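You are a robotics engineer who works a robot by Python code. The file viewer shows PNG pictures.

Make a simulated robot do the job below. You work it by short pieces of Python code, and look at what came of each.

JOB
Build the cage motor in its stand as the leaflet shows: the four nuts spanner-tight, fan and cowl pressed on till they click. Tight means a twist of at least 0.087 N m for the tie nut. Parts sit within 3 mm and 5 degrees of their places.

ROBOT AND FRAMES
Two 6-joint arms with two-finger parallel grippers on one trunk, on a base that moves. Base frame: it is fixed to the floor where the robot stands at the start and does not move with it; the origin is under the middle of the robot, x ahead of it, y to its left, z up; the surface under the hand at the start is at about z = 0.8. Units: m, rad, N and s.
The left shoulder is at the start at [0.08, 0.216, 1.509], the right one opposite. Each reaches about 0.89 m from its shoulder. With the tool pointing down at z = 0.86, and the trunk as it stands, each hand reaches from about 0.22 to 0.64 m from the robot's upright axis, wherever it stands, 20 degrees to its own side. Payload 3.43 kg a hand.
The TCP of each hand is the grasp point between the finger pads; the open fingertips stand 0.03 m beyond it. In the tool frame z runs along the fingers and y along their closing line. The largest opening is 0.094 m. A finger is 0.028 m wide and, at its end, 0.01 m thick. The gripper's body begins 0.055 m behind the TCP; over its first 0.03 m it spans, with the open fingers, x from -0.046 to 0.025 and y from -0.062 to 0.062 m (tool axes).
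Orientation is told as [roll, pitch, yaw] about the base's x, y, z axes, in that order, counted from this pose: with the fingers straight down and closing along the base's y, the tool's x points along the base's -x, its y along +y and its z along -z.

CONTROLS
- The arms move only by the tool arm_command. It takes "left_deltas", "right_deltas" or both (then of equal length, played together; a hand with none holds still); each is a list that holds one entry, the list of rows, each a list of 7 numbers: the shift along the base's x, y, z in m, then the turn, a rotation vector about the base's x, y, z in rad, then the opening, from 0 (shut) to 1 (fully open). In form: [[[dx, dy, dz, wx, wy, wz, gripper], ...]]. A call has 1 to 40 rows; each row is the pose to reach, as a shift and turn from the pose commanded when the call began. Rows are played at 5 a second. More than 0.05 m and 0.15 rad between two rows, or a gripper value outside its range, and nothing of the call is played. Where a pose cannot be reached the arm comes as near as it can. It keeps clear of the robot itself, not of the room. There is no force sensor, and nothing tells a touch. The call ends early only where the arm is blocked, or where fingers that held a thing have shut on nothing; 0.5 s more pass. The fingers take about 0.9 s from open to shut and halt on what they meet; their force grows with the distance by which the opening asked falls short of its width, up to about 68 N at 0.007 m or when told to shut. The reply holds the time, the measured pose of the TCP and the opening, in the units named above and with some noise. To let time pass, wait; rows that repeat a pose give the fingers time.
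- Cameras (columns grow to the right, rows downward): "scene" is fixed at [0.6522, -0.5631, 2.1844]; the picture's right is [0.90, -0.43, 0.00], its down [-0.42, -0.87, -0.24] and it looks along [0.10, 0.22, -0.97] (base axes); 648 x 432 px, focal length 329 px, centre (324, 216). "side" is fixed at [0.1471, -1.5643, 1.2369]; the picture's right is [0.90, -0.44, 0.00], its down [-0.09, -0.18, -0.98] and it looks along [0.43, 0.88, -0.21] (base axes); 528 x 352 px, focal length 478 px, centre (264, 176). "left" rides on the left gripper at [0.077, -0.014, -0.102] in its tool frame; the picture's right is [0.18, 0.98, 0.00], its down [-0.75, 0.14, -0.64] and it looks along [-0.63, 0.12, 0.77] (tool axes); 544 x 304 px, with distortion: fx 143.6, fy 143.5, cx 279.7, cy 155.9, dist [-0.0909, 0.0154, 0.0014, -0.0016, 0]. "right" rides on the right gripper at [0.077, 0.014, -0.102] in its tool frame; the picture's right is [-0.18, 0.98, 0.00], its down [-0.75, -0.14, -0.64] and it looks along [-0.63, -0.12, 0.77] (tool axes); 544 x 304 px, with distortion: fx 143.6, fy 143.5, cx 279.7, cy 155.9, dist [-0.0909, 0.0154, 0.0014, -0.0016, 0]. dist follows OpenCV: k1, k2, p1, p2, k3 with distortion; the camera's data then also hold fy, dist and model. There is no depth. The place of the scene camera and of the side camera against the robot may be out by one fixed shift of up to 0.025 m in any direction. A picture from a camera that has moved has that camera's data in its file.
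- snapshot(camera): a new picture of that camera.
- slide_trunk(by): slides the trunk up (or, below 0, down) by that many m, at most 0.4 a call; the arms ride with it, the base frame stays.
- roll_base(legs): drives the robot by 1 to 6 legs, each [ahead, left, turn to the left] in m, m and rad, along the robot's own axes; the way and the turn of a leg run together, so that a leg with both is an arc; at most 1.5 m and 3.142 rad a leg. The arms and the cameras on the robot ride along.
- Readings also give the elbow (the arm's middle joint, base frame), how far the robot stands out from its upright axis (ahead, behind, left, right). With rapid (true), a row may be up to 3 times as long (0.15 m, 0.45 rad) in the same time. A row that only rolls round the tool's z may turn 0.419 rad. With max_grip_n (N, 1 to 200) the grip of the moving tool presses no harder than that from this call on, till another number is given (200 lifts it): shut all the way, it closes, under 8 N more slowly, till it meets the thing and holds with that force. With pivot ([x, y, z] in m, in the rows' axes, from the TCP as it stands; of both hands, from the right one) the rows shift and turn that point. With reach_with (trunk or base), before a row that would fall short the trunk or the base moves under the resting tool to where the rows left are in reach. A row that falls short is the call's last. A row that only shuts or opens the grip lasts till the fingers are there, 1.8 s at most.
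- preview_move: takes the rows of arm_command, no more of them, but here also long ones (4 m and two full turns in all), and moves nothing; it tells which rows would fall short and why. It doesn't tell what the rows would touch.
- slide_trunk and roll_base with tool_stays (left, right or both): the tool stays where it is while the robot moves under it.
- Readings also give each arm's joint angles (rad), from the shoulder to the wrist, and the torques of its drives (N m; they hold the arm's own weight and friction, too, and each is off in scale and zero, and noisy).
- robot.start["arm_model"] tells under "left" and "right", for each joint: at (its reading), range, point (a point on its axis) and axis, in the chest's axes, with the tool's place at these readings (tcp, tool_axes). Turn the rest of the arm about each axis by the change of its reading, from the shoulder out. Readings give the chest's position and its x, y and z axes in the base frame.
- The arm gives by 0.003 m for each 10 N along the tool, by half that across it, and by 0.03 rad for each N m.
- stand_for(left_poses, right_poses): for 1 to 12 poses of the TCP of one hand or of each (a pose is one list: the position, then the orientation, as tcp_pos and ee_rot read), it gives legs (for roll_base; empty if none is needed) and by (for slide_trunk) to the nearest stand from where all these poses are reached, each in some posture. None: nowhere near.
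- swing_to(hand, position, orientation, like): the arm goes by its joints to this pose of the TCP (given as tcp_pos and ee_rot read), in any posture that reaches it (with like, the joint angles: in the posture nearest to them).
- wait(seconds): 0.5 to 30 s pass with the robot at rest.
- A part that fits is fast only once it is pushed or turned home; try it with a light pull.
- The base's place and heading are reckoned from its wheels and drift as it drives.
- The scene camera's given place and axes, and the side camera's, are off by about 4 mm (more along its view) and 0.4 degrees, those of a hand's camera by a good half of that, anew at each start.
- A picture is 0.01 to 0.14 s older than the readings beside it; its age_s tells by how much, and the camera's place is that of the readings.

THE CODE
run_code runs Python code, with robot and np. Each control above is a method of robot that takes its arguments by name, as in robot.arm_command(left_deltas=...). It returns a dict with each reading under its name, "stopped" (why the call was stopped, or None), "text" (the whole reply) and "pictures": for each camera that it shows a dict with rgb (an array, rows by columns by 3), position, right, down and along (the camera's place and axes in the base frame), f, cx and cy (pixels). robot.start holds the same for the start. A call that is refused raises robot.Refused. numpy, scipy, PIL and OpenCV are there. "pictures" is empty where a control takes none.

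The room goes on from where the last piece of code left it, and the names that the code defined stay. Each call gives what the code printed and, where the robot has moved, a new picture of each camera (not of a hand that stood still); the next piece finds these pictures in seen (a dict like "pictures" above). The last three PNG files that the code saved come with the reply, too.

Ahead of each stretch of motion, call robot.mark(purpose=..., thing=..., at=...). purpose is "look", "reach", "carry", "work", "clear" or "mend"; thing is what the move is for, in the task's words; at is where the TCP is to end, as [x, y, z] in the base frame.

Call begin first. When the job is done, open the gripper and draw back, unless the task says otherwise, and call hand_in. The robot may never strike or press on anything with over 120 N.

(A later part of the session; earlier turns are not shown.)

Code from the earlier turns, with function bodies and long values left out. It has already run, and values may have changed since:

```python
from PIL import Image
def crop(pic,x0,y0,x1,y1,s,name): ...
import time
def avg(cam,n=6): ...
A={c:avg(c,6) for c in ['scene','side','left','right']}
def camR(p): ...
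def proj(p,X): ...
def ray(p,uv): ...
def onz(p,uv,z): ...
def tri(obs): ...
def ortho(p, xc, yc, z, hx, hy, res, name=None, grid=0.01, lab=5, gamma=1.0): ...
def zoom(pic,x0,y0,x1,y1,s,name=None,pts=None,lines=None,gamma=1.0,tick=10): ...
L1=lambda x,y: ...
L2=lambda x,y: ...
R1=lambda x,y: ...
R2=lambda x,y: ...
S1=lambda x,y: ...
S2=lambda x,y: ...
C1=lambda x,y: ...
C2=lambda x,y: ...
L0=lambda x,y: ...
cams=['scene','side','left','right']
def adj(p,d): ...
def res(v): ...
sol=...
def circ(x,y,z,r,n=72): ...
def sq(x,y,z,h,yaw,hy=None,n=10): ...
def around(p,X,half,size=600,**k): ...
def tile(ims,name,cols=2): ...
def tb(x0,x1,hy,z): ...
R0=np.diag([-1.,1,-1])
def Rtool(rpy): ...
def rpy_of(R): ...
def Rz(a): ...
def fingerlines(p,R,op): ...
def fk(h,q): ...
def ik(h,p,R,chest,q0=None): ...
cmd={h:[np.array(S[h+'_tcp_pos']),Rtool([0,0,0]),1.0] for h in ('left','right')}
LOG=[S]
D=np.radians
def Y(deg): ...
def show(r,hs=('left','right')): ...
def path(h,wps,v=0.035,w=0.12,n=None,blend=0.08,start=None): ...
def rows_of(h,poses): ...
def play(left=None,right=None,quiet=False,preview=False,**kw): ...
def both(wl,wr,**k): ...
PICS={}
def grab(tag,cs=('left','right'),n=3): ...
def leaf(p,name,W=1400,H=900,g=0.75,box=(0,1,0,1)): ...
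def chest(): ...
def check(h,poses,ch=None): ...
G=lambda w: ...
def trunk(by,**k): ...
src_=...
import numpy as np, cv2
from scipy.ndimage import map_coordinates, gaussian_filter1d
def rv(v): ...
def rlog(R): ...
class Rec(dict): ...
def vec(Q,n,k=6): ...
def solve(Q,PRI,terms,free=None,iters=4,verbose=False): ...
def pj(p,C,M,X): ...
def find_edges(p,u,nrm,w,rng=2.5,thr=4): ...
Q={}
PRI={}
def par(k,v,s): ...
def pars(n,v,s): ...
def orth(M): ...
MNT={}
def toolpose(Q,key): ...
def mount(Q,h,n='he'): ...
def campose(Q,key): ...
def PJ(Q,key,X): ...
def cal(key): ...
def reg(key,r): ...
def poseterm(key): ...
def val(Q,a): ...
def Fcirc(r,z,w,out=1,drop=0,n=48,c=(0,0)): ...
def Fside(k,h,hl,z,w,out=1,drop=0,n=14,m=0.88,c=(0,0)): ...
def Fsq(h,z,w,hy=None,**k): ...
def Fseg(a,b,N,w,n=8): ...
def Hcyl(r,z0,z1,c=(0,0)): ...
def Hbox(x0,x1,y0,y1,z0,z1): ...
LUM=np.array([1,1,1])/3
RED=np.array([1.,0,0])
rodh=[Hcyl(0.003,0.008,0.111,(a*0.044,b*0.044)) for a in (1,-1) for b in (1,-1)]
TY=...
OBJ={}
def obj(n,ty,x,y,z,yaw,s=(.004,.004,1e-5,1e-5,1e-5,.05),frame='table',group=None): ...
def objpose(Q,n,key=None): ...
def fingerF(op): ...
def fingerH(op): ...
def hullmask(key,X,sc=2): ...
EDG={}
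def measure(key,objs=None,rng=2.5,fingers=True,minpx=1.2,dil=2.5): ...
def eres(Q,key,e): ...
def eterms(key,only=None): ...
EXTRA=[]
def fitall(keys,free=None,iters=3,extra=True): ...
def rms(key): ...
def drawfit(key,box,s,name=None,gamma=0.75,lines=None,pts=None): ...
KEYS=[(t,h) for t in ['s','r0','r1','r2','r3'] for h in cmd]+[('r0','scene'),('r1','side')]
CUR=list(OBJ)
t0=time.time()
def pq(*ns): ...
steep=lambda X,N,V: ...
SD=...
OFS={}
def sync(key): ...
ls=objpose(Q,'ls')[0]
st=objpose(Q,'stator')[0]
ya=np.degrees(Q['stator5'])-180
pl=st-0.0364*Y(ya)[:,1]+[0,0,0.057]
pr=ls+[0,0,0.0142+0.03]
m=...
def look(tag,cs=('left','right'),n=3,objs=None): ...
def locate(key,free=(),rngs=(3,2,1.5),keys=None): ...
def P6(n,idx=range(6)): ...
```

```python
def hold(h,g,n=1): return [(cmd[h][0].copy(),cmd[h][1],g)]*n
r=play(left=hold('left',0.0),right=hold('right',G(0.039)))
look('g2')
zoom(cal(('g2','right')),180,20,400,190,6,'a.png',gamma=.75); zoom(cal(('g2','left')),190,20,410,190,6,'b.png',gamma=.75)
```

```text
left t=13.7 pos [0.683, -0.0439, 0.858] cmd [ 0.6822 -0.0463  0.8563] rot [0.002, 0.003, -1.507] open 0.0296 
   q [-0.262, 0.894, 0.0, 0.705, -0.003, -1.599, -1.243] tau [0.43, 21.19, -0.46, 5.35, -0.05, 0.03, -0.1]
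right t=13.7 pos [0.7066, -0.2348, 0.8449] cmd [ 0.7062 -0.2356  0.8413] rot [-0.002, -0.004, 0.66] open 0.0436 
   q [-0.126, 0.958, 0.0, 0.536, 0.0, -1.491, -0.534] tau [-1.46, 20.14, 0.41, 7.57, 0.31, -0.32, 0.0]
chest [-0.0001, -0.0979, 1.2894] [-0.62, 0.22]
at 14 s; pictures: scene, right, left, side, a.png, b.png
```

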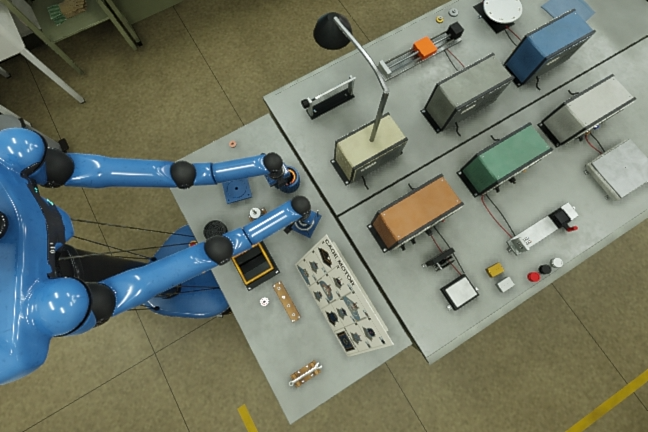

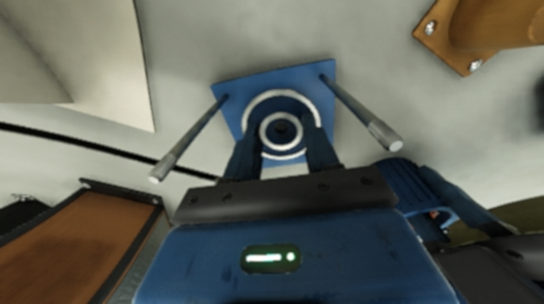

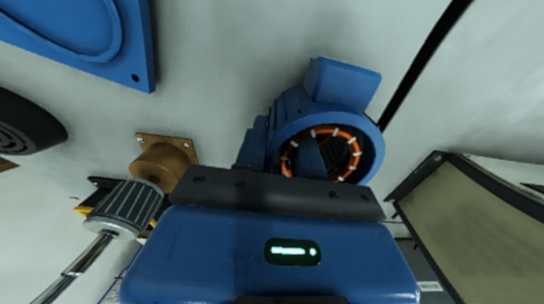

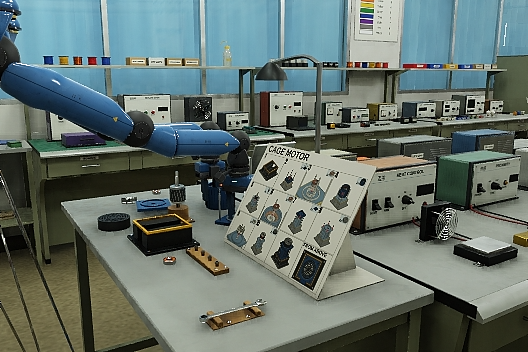

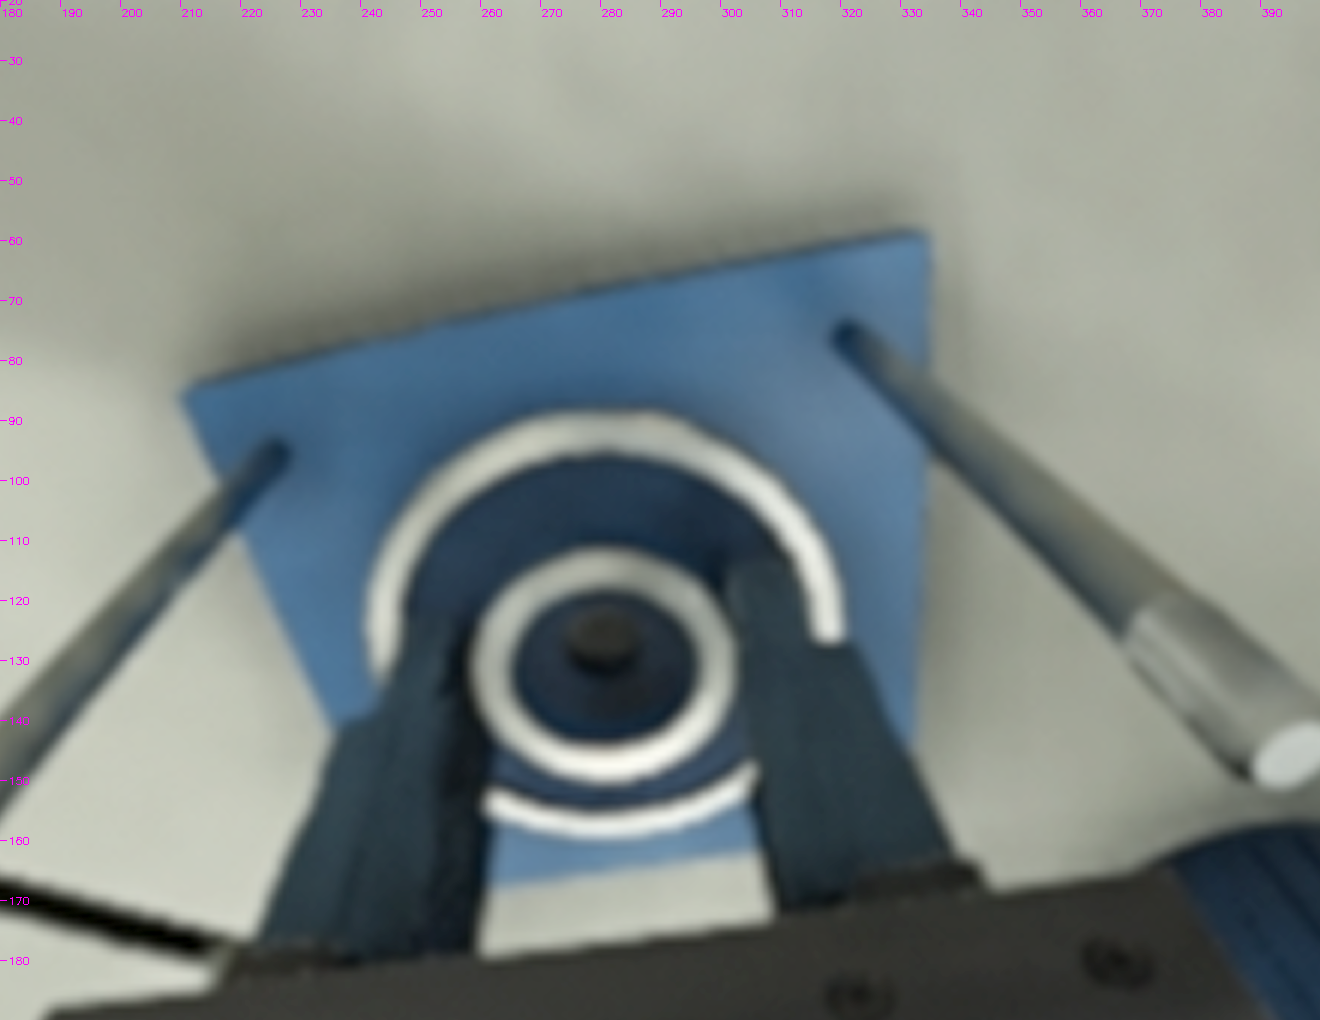

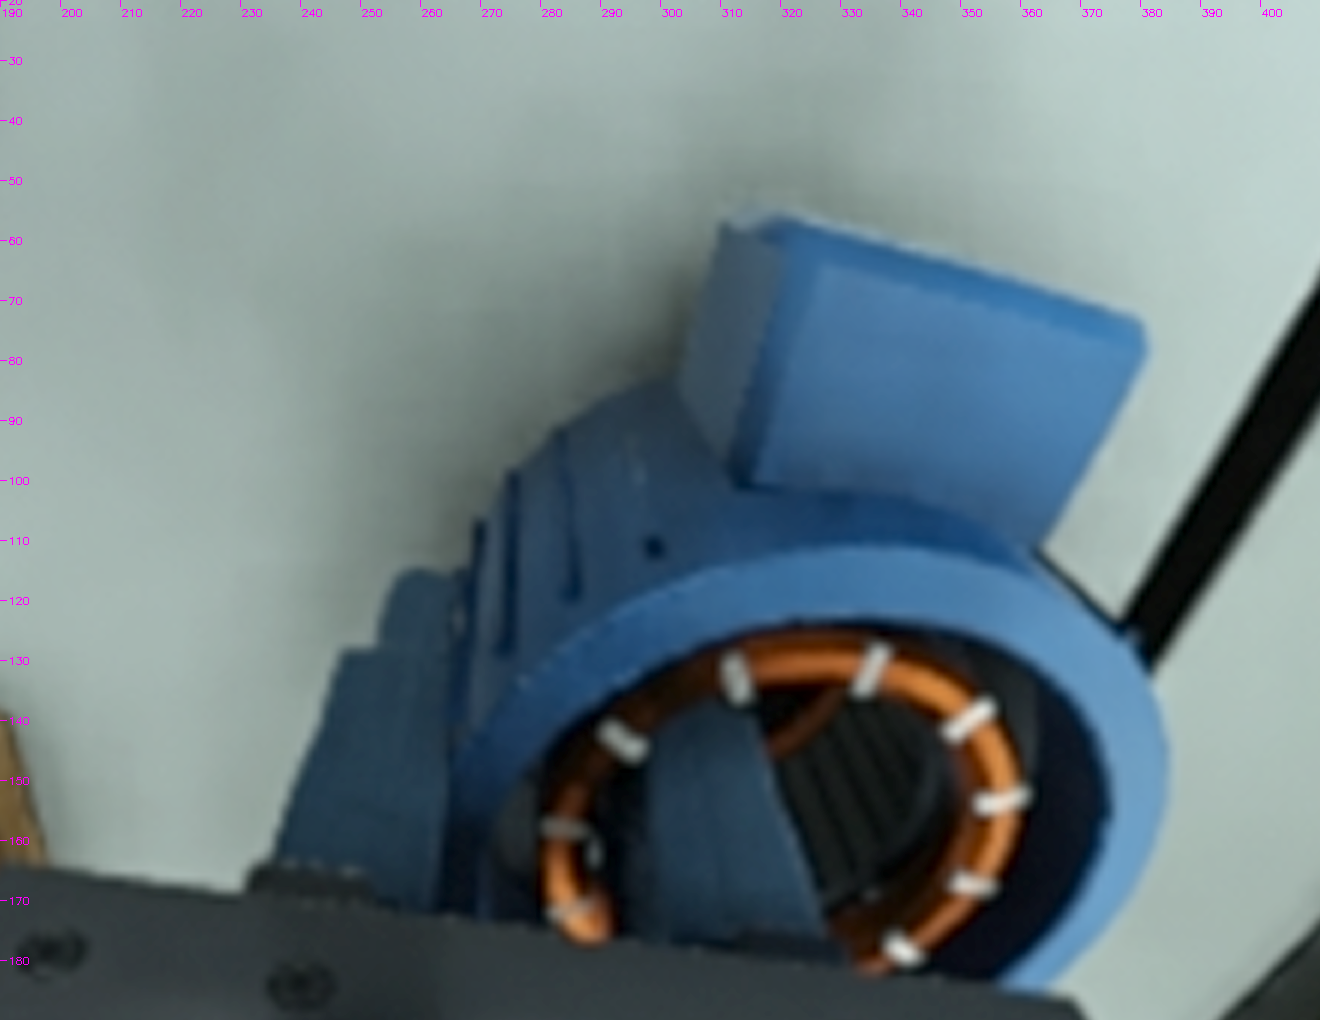

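```python
KEYS+=[('g1','left'),('g1','right')]
robot.mark(purpose='carry',thing='lower end shield (stator picked up early)',at=[0.444,-0.312,0.893])
r=play(**both([(cmd['left'][0]+[0,0,0.02],None,None)],[(cmd['right'][0]+[-0.003,0,0.02],None,None)],v=0.008))
look('g3')
for h in cmd:
    a=PICS['g2',h]['rgb']; b=PICS['g3',h]['rgb']
    d=np.dstack([a[...,2],b[...,2],b[...,2]]); zoom(dict(rgb=d),140,20,420,190,5,'a.png' if h=='left' else 'b.png')
```

```text
left t=16.0 pos [0.6837, -0.0458, 0.883] cmd [ 0.6822 -0.0463  0.8763] rot [0.017, -0.003, -1.509] open 0.0276 
   q [-0.262, 0.88, 0.0, 0.812, -0.002, -1.672, -1.244] tau [2.11, 18.39, -0.62, 4.44, -0.68, 0.73, 0.02]
right t=16.0 pos [0.7045, -0.2346, 0.864] cmd [ 0.7032 -0.2356  0.8613] rot [0.0, -0.002, 0.66] open 0.0436 
   q [-0.127, 0.927, 0.0, 0.661, 0.0, -1.588, -0.532] tau [-0.39, 26.09, 0.21, 11.78, 0.09, -0.18, 0.01]
chest [-0.0008, -0.0983, 1.2891] [-0.62, 0.22]
at 16 s; pictures: scene, right, left, side, a.png, b.png
```

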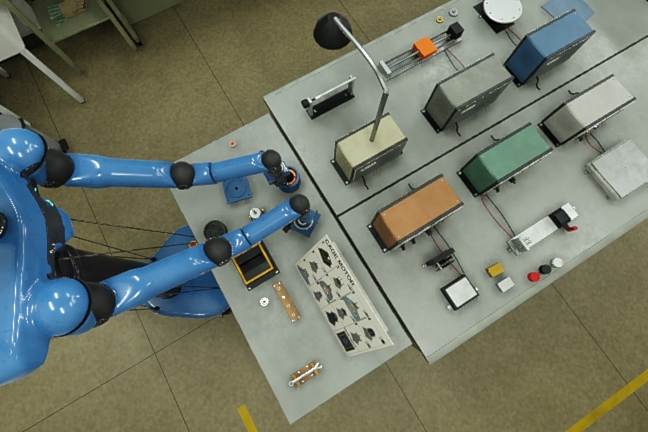

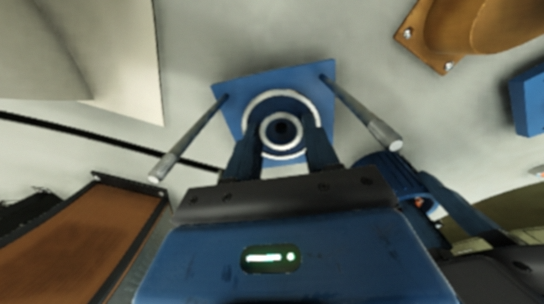

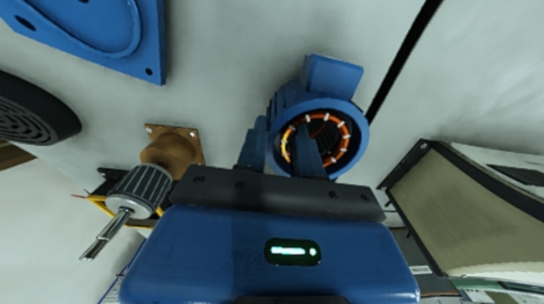

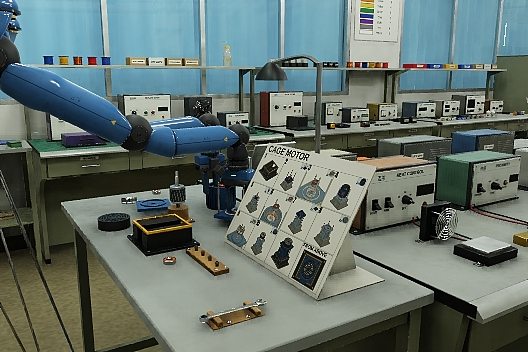

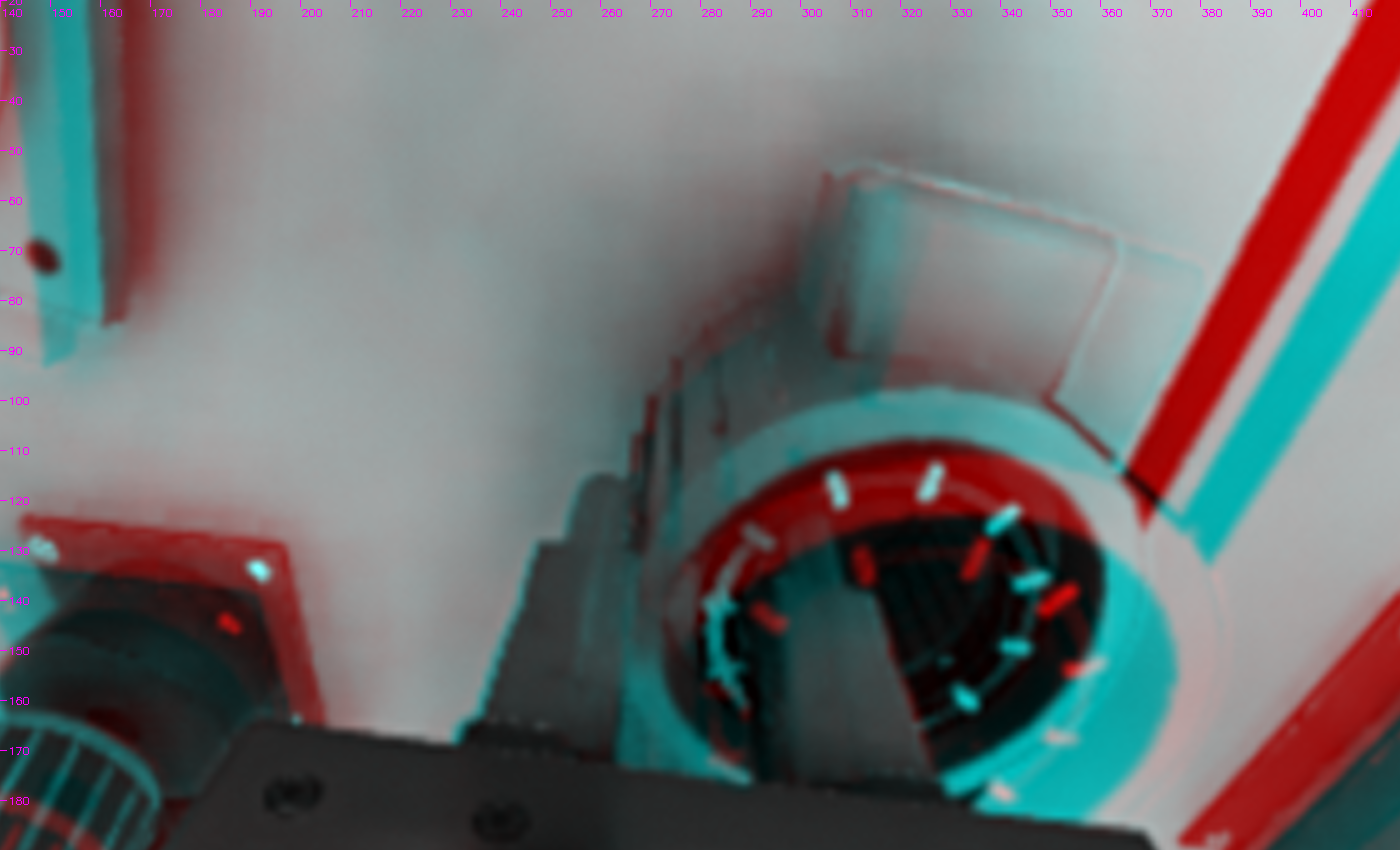

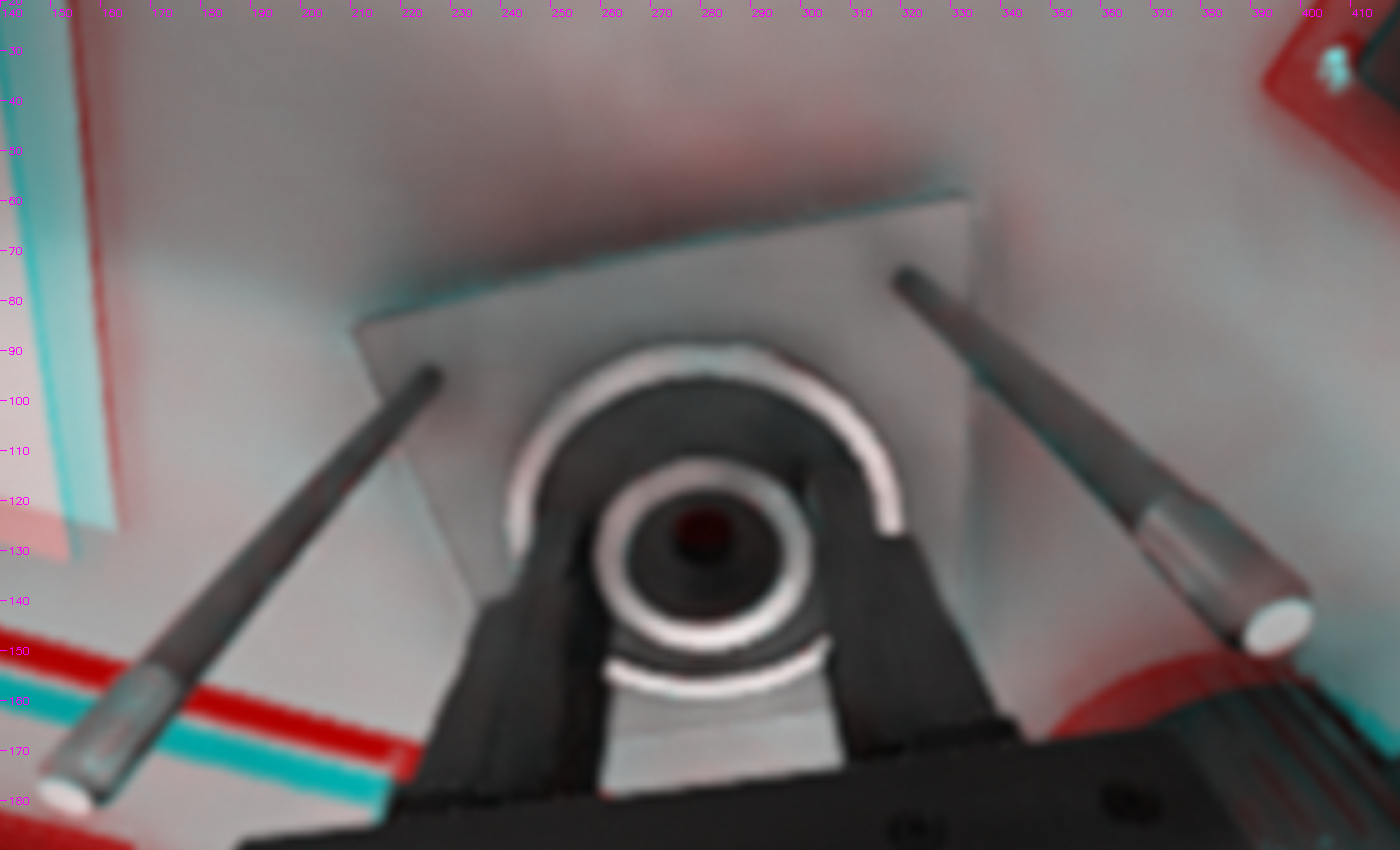

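```python
print(LOG[-1]['text'])
print(seen['left']['position'],PICS['g3','left']['position'])
def inhand(n,ty,h,key,src,s=(.01,.01,.01,.05,.05,.1)):
    t,R=toolpose(Q,key); to,Ro=objpose(Q,src,key); RR=R@R0; p=RR.T@(to-t); Rl=RR.T@Ro; ya=np.arctan2(Rl[1,0],Rl[0,0])
    obj(n,ty,*p,np.degrees(ya),s=s,frame=h); w=rlog(Rl@Rz(-ya)); Q[n+'3'],Q[n+'4']=w[:2]; OBJ[n]['layer']=5
inhand('lsH','ls','right',('g1','right'),'ls')
obj('stator2','stator',Q['stator0'],Q['stator1'],0.0,93.6,s=(.01,.01,.01,.1,.1,.1))
CUR=[n for n in CUR if n not in('ls','stator')]+['lsH','stator2']
for h in cmd: PICS['g3',h]['objs']=CUR
locate(('g3','left'),P6('stator2'),rngs=(6,4,3,2)); sync(('g3','left')); pq('stator2')
locate(('g3','right'),P6('lsH')); pq('lsH')
drawfit(('g3','left'),(190,20,410,190),6,'a.png',gamma=0.55)
zoom(seen['left'],220,90,350,190,11,'b.png',gamma=0.45)
zoom(seen['right'],330,110,544,260,6,'c.png',gamma=0.55)
```

```text
t: 16.0
left_tcp_pos: [0.6837, -0.0458, 0.883]
left_ee_rot: [0.017, -0.003, -1.509]
left_opening: 0.0276
left_joint angles: [-0.262, 0.88, 0.0, 0.812, -0.002, -1.672, -1.244]
left_joint torques: [2.11, 18.39, -0.62, 4.44, -0.68, 0.73, 0.02]
left_elbow: [0.3723, 0.0383, 1.0861]
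right_tcp_pos: [0.7045, -0.2346, 0.864]
right_ee_rot: [0.0, -0.002, 0.66]
right_opening: 0.0436
right_joint angles: [-0.127, 0.927, 0.0, 0.661, 0.0, -1.588, -0.532]
right_joint torques: [-0.39, 26.09, 0.21, 11.78, 0.09, -0.18, 0.01]
right_elbow: [0.3903, -0.2763, 1.1018]
left joints allow a turn about the tool's z of: [1.745, -4.189]
right joints allow a turn about the tool's z of: [3.491, -2.443]
trunk travel left (down, up): [-0.62, 0.22]
robot x, y, heading: [-0.0014, -0.0988, -0.004]
stands out: [0.754, 0.332, 0.348, 0.348]
chest position: [-0.0008, -0.0983, 1.2891]
chest axes: [[1.0, -0.0008, 0.0006], [0.0008, 1.0, 0.0003], [-0.0006, -0.0003, 1.0]]
[0.6622 0.0309 0.9841] [0.6622 0.0309 0.9841]
('g3', 'left') {'stand': (8, 0.14), 'standb': (7, 0.34), 'ts': (26, 0.12), 'cowl': (24, 0.46), 'rh': (18, 0.82), 'stator2': (81, 0.52)}
('g3', 'left') tool [ 0.684  -0.0454  0.8818] [  0.9247  -0.204  -86.4085] cmd-actual mm [-1.7117 -0.9355 -5.5302] deg [0.1453 0.9357 0.0359]
stator2 0.0000 +-0.0000; 
('g3', 'right') {'rh': (11, 0.25), 'lsH': (138, 0.26)}

 lsH [ 0.0005  0.     -0.0444  0.003  -0.0023 -0.0046] yaw -0.26 +- [0.0001 0.0001 0.0002 0.0059 0.0039 0.0046]
at 16 s; pictures: a.png, b.png, c.png
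```

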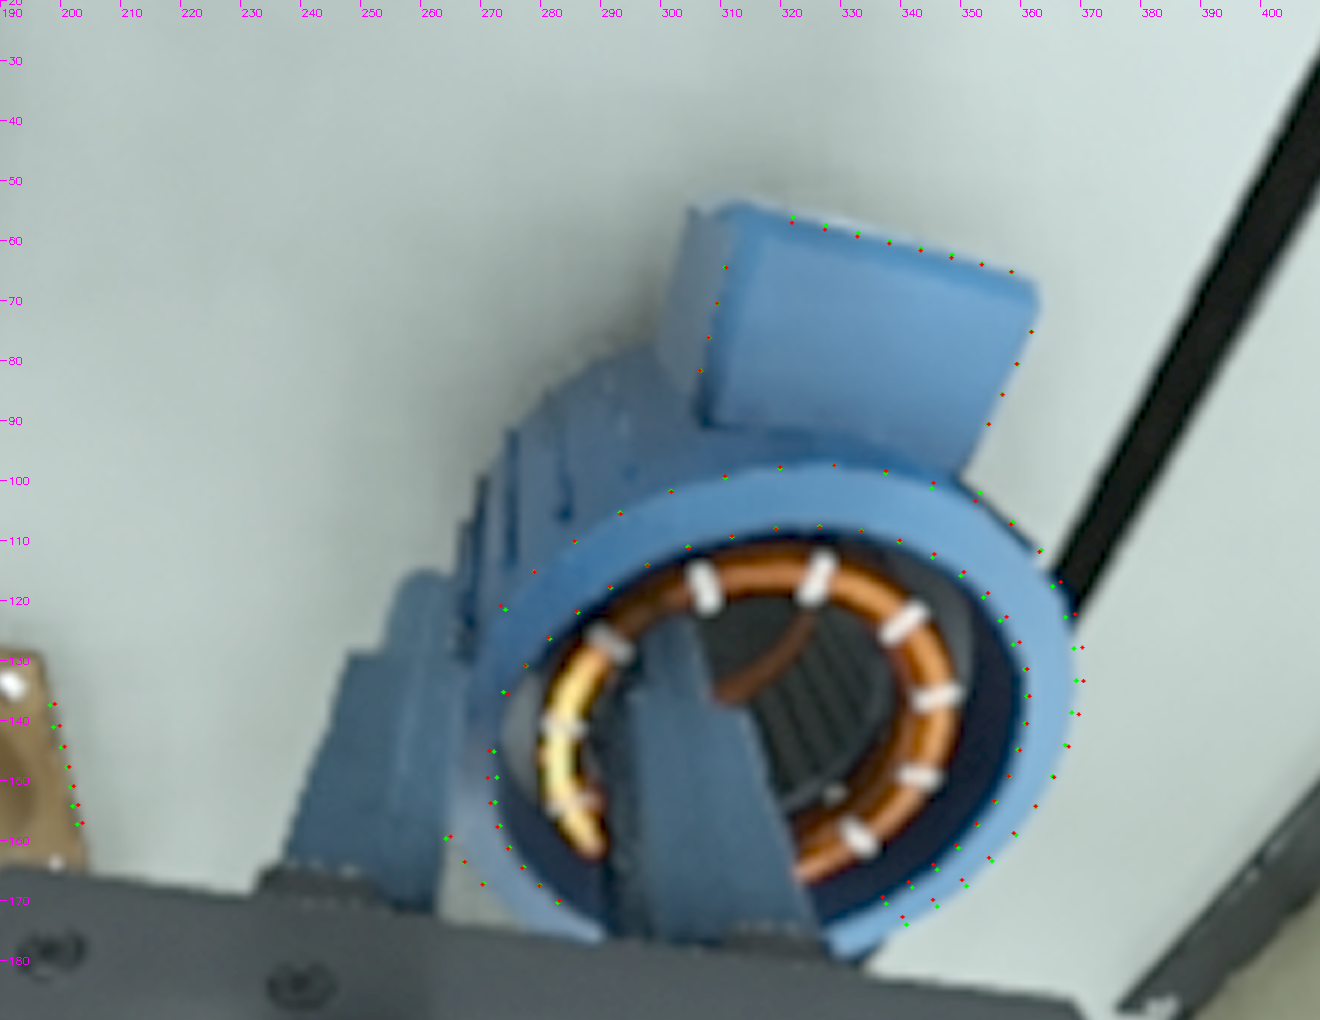

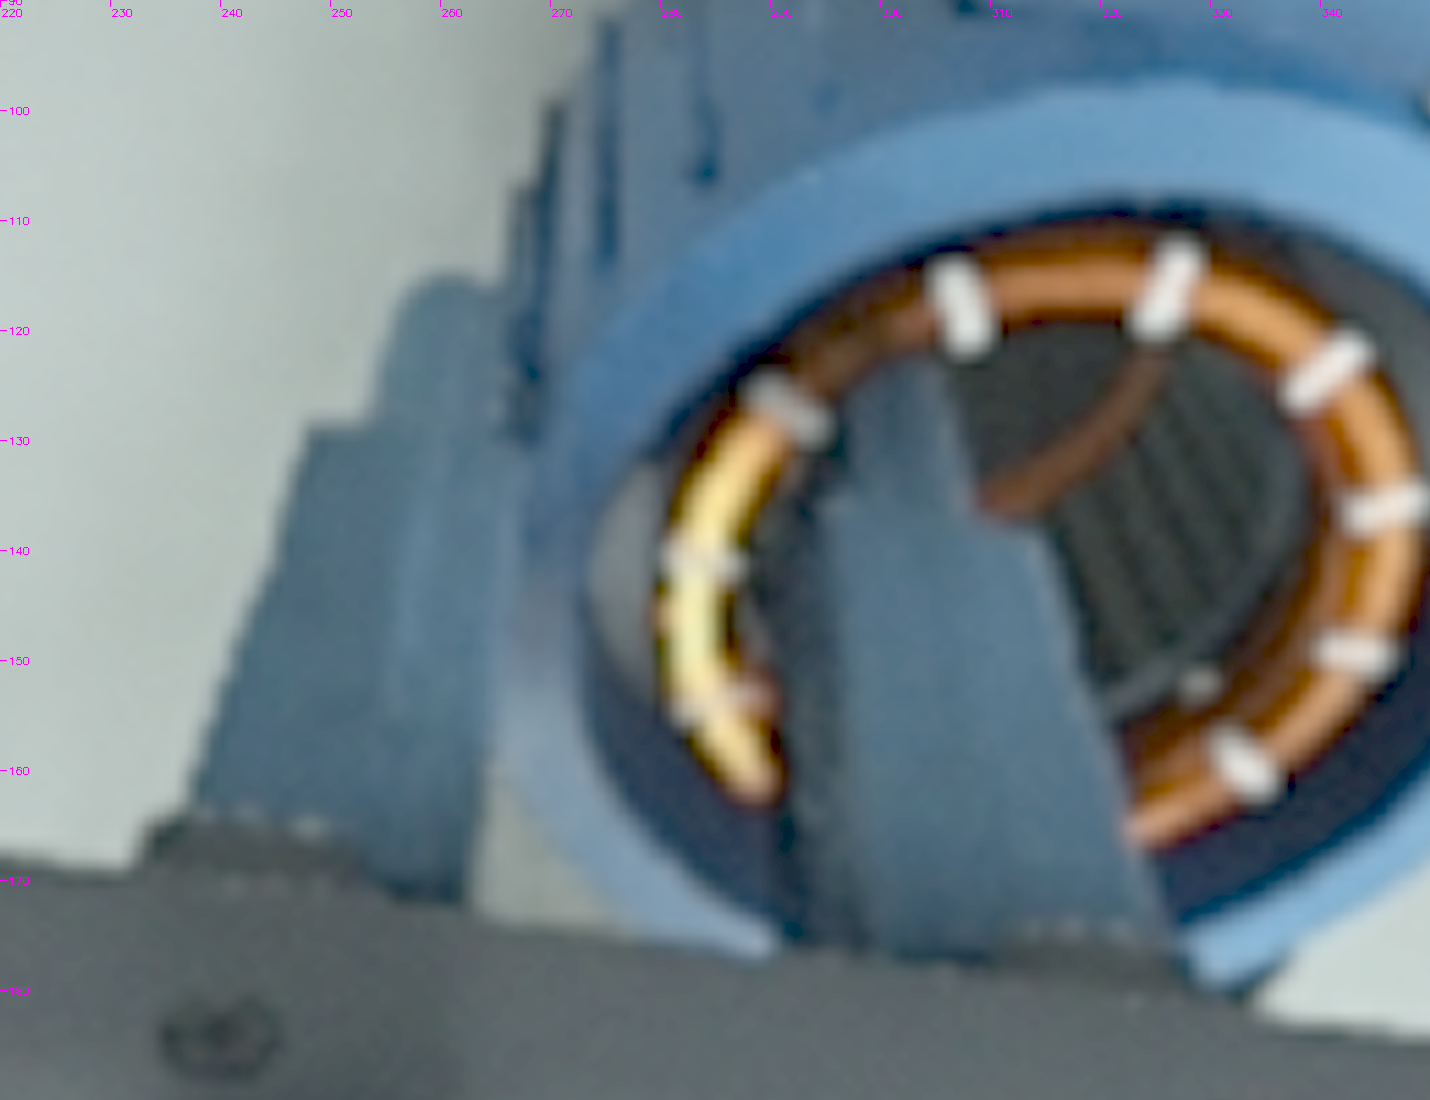

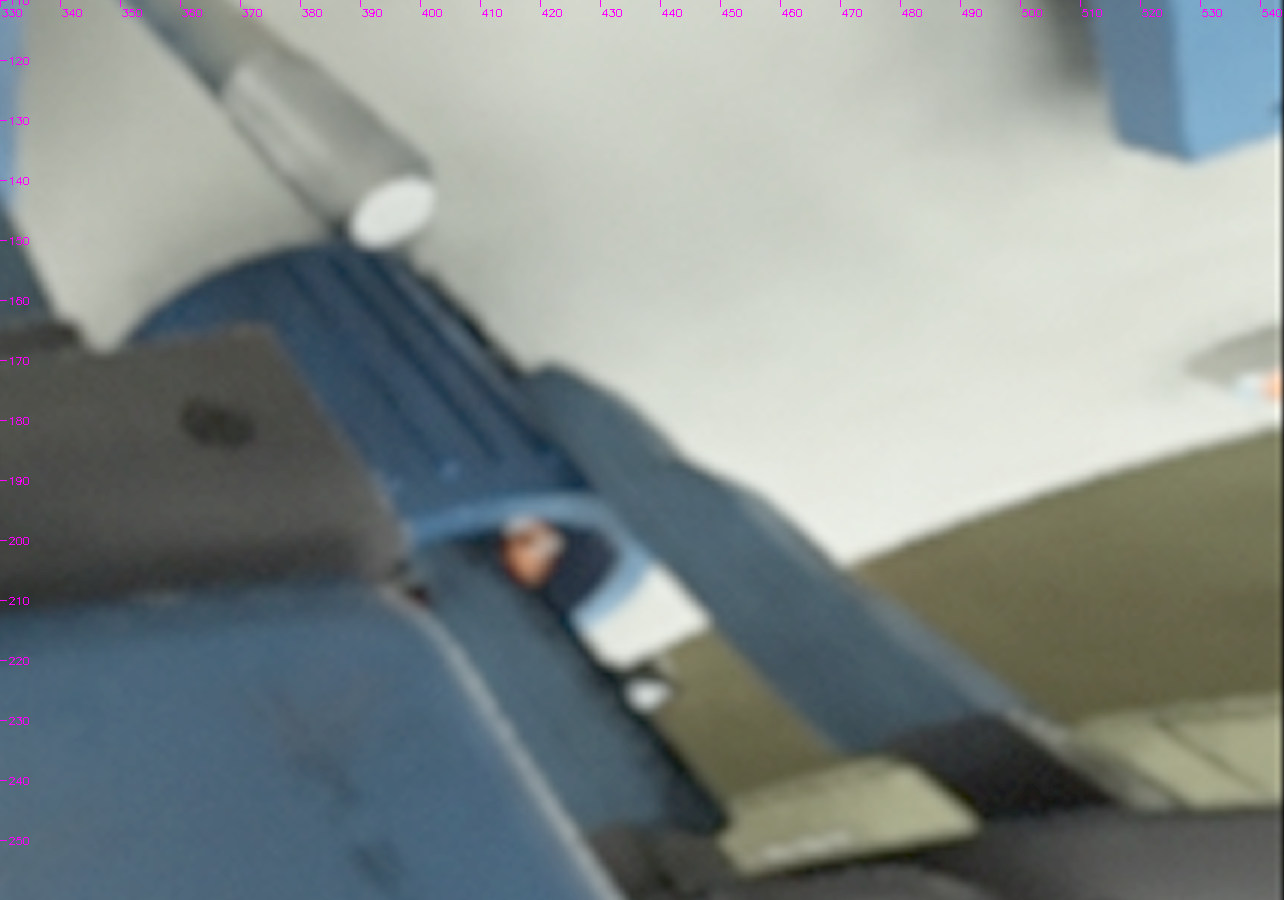

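```python
def pq(*ns):
    for n in ns:
        if n+'5' in Q: print('\n',n,vec(Q,n),'yaw %.2f'%np.degrees(Q[n+'5']),'+-',np.array([SD.get(n+str(i),0) for i in range(6)]),end=' ')
        else: print(n,'%.4f +-%.4f'%(Q[n],SD.get(n,0)),end='; ')
    print()
pq('stator','stator2')
obj('stg2','stator',Q['stator0'],Q['stator1'],0.0,93.6,s=(.01,.01,.01,.1,.1,.1))
for t in('g1','g2'):
    PICS[t,'left']['objs']=[n for n in CUR if n!='stator2']+['stg2']; locate((t,'left'),P6('stg2')); pq('stg2')
```

```text
stator [ 0.7189 -0.0422  0.      0.      0.      1.6341] yaw 93.63 +- [0.0003 0.0003 0.     0.     0.     0.0057] 
 stator2 [ 0.7171 -0.0369  0.0019  0.0627  0.0253  1.6768] yaw 96.08 +- [0.0005 0.0005 0.0004 0.0054 0.0047 0.0032] 
('g1', 'left') {'stand': (2, 0.18), 'standb': (7, 0.1), 'ts': (19, 0.2), 'cowl': (19, 0.33), 'rh': (15, 0.98), 'stg2': (54, 0.37), 'fing': (17, 0.28)}

 stg2 [ 0.7188 -0.0417  0.0012 -0.0028  0.0013  1.6549] yaw 94.82 +- [0.0007 0.0007 0.0007 0.0098 0.0067 0.0053] 
('g2', 'left') {'stand': (3, 0.18), 'standb': (7, 0.15), 'ts': (19, 0.1), 'cowl': (19, 0.54), 'rh': (15, 1.03), 'stg2': (48, 0.26)}

 stg2 [ 0.7199 -0.0422  0.0001  0.0029 -0.017   1.6566] yaw 94.92 +- [0.001  0.0008 0.001  0.0117 0.0088 0.0069]
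at 16 s; pictures: none, as the robot has not moved
```

```python
TY['stator']['F']=[Fcirc('so','sz',None,n=72),Fcirc('si','sz',[0,0,-1],-1,n=72),Fcirc('so',0.0,RED,drop='vis',n=72)]
for F in TY['stator']['F'][:2]: F['cond']=lambda X,N,V:V[:,2]/np.linalg.norm(V,axis=1)>0.45
for t in('g1','g2','g3'):
    obj('stg2','stator',Q['stator0'],Q['stator1'],0.0,93.6,s=(.01,.01,.01,.1,.1,1e-5))
    for h in cmd: PICS[t,h]['objs']=[n for n in CUR if n!='stator2']+['stg2']
    locate(None,P6('stg2'),keys=[(t,'left'),(t,'right')],rngs=(4,3,2,1.5)); pq('stg2')
drawfit(('g3','left'),(190,20,410,190),6,'a.png',gamma=0.55)
p=robot.snapshot(camera='left')['pictures']['left']; print(np.abs(p['rgb']-PICS['g3','left']['f32'])[50:180,260:370].mean())
```

```text
('g1', 'left') {'stand': (2, 0.19), 'standb': (7, 0.12), 'ts': (19, 0.2), 'cowl': (19, 0.34), 'rh': (15, 0.92), 'stg2': (88, 0.42), 'fing': (17, 0.28)}
('g1', 'right') {'rh': (11, 0.3), 'lsH': (150, 0.38), 'stg2': (11, 0.26)}

 stg2 [ 0.7194 -0.0412  0.0005  0.0053 -0.0029  1.6336] yaw 93.60 +- [0.0003 0.0004 0.0003 0.0044 0.003  0.    ] 
('g2', 'left') {'stand': (3, 0.12), 'standb': (7, 0.23), 'ts': (19, 0.07), 'cowl': (19, 0.53), 'rh': (15, 0.96), 'stg2': (76, 0.32)}
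('g2', 'right') {'rh': (11, 0.2), 'lsH': (142, 0.27), 'stg2': (11, 0.16)}

 stg2 [ 0.7196 -0.0416  0.      0.0094 -0.0089  1.6336] yaw 93.60 +- [0.0003 0.0004 0.0004 0.005  0.0032 0.    ] 
('g3', 'left') {'stand': (8, 0.13), 'standb': (7, 0.3), 'ts': (26, 0.15), 'cowl': (24, 0.48), 'rh': (18, 0.78), 'stg2': (109, 0.32)}
('g3', 'right') {'rh': (11, 0.16), 'lsH': (138, 0.26), 'stg2': (11, 0.23)}

 stg2 [ 0.7209 -0.0429  0.0002  0.0035 -0.002   1.6336] yaw 93.60 +- [0.0003 0.0004 0.0003 0.004  0.0033 0.    ] 
2.7072492
at 16 s; pictures: a.png
```

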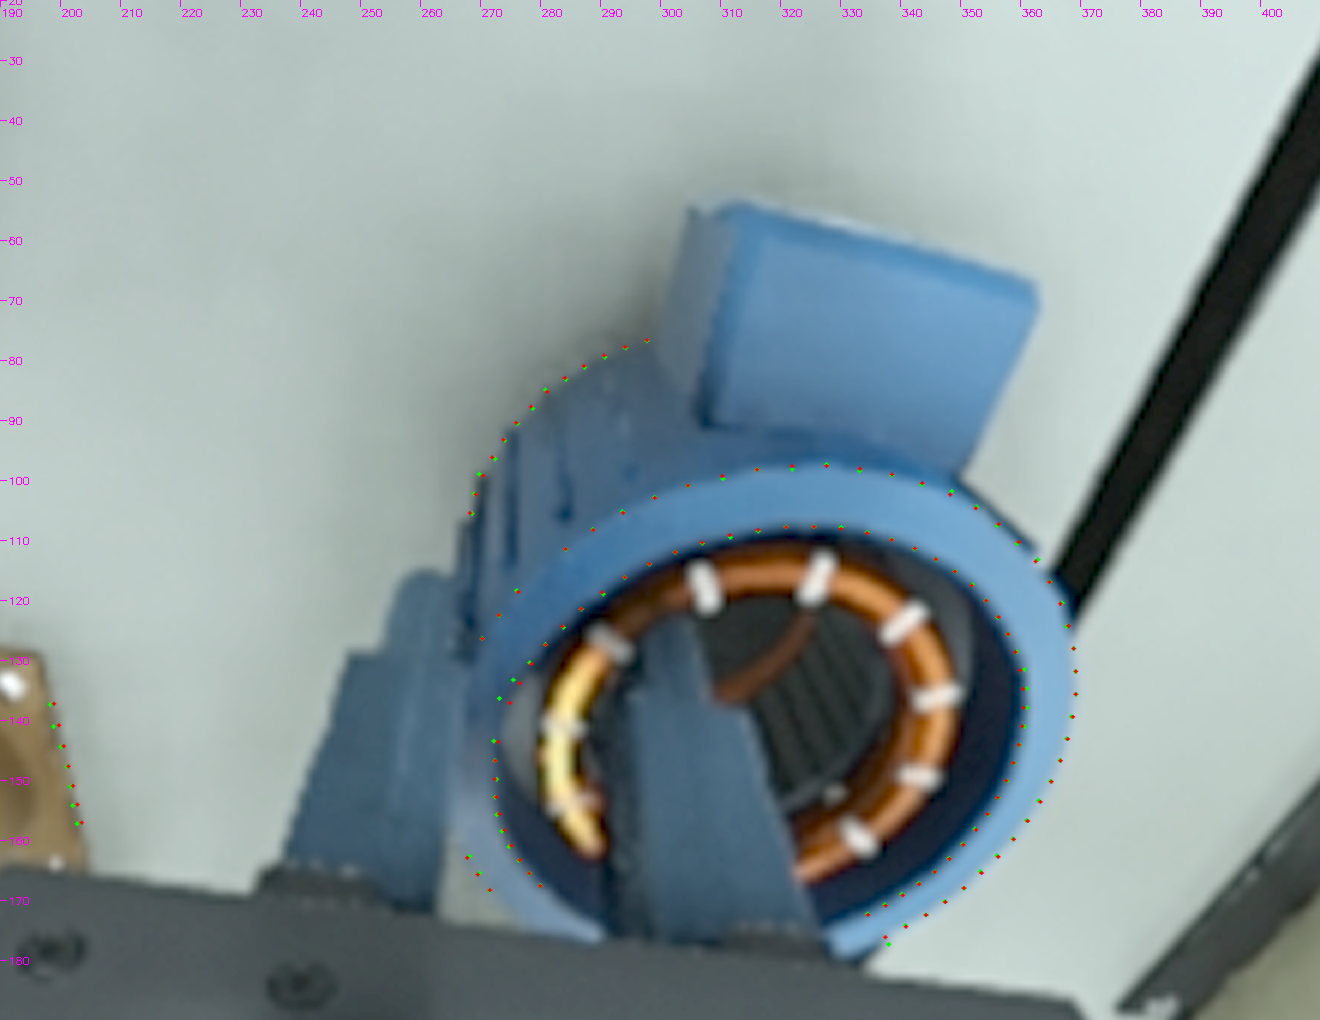

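```python
for i in (0,1): Q['stator2'+str(i)]=Q['stg2'+str(i)]
for i in (2,3,4): Q['stator2'+str(i)]=0
Q['stator25']=D(94.5)
ims=[ortho(cal((t,'left')),0.72,-0.005,0.8585,0.04,0.05,0.00014,grid=0.01,lab=2,gamma=0.6) for t in ('r2','r3','g1','g3')]
tile(ims,'a.png')
def W(n,X,key=None):
    t,R=objpose(Q,n,key); return np.array(X)@R.T+t
Ls=[W('stator',sq(0.06,0,z,0.014,0,0.02)) for z in (0.06,0.02)]
tile([around(cal(k),[0.715,0.015,0.84],hf,lines=Ls,gamma=0.6) for k,hf in [(('s','left'),20),(('r0','left'),20),(('r1','left'),20),(('g1','left'),50)]],'b.png')
```

```text
at 16 s; pictures: a.png, b.png
```

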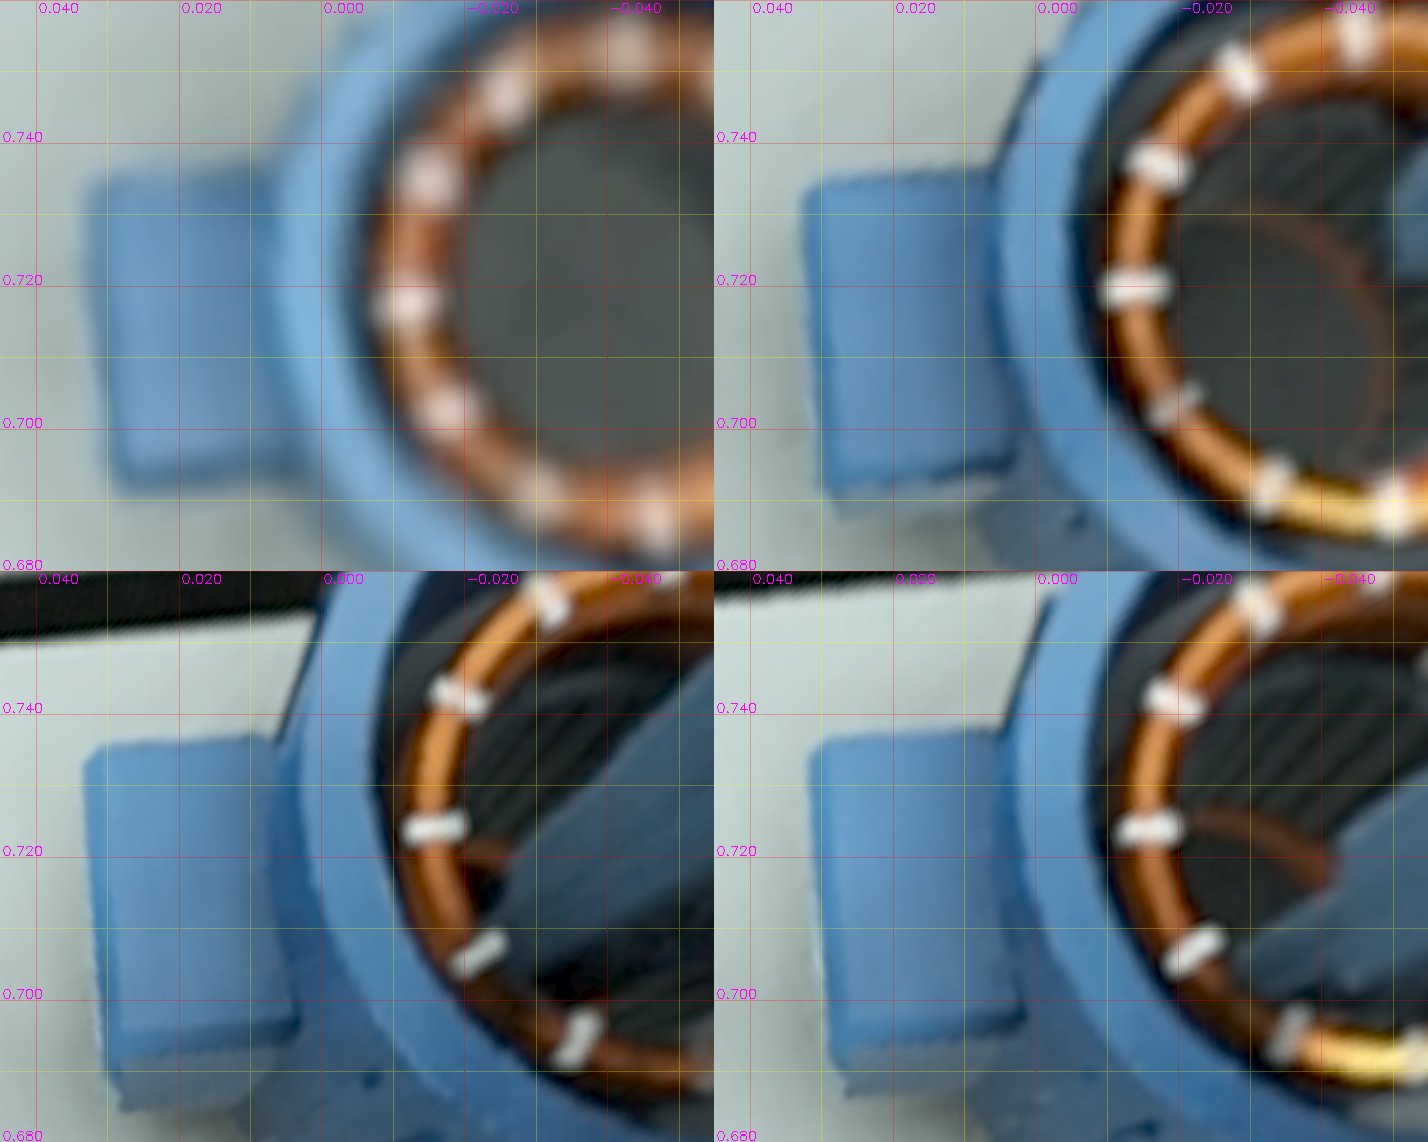

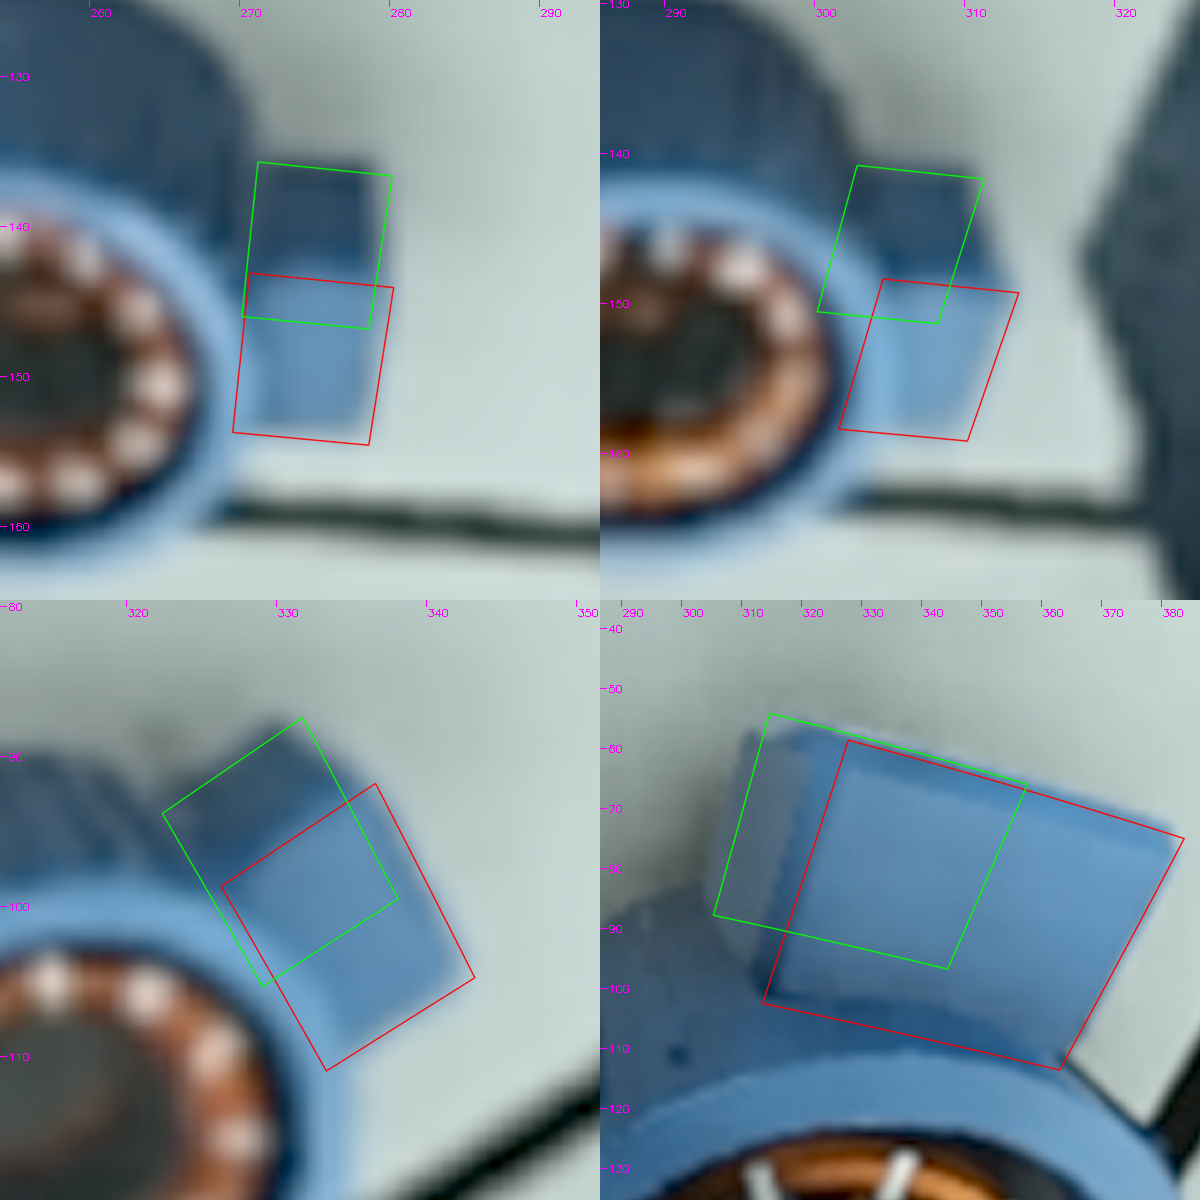

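```python
st=objpose(Q,'stator2')[0]; ya=94.4-180
pl=st+0.062*Y(ya)[:,0]+[0,0,0.058]; print(pl)
robot.mark(purpose='mend',thing='stator',at=list(map(float,pl)))
c=cmd['left'][0]
ps=hold('left',G(0.046))+path('left',[([c[0],c[1],0.925],None,G(0.046)),([c[0]+0.005,c[1]+0.015,0.932],None,G(0.05)),([pl[0],pl[1]-0.002,0.925],Y(ya),G(0.064))],v=0.025,start=[c,cmd['left'][1],G(0.046)])
check('left',ps); r=play(left=ps)
look('g4'); locate(('g4','left'),P6('stator2',(0,1))); sync(('g4','left')); pq('stator2')
ortho(cal(('g4','left')),0.72,-0.02,0.858,0.06,0.08,0.00014,'a.png',grid=0.01,lab=2,gamma=0.6)
```

```text
[0.7161 0.0189 0.858 ]
left rows 8 max err 0.0 min margin 0.199 at 4 min elbow 0.71 last q [-0.1524  0.9954  0.      0.7126 -0.     -1.7081 -1.3415]
left t=18.8 pos [0.7176, 0.0192, 0.9245] cmd [0.7161 0.0169 0.925 ] rot [0.002, 0.003, -1.5] open 0.0644 
   q [-0.154, 0.995, 0.0, 0.714, -0.003, -1.707, -1.344] tau [1.3, 22.2, -0.44, 6.96, -0.34, 0.13, 0.1]
chest [0.0014, -0.0984, 1.2888] [-0.62, 0.22]
('g4', 'left') {'stand': (9, 0.17), 'standb': (8, 0.07), 'ts': (55, 0.18), 'cowl': (39, 0.37), 'rh': (14, 0.92), 'stator2': (61, 0.28), 'fing': (15, 0.09)}
('g4', 'left') tool [0.7178 0.0191 0.9234] [  0.02     0.1612 -85.8815] cmd-actual mm [-1.7235 -2.1783  1.6454] deg [-0.1622  0.008   0.2815]

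 stator2 [ 0.7215 -0.0434  0.      0.      0.      1.6493] yaw 94.50 +- [0.0003 0.0002 0.0004 0.0054 0.0047 0.0032]
at 19 s; pictures: scene, left, side, a.png
```

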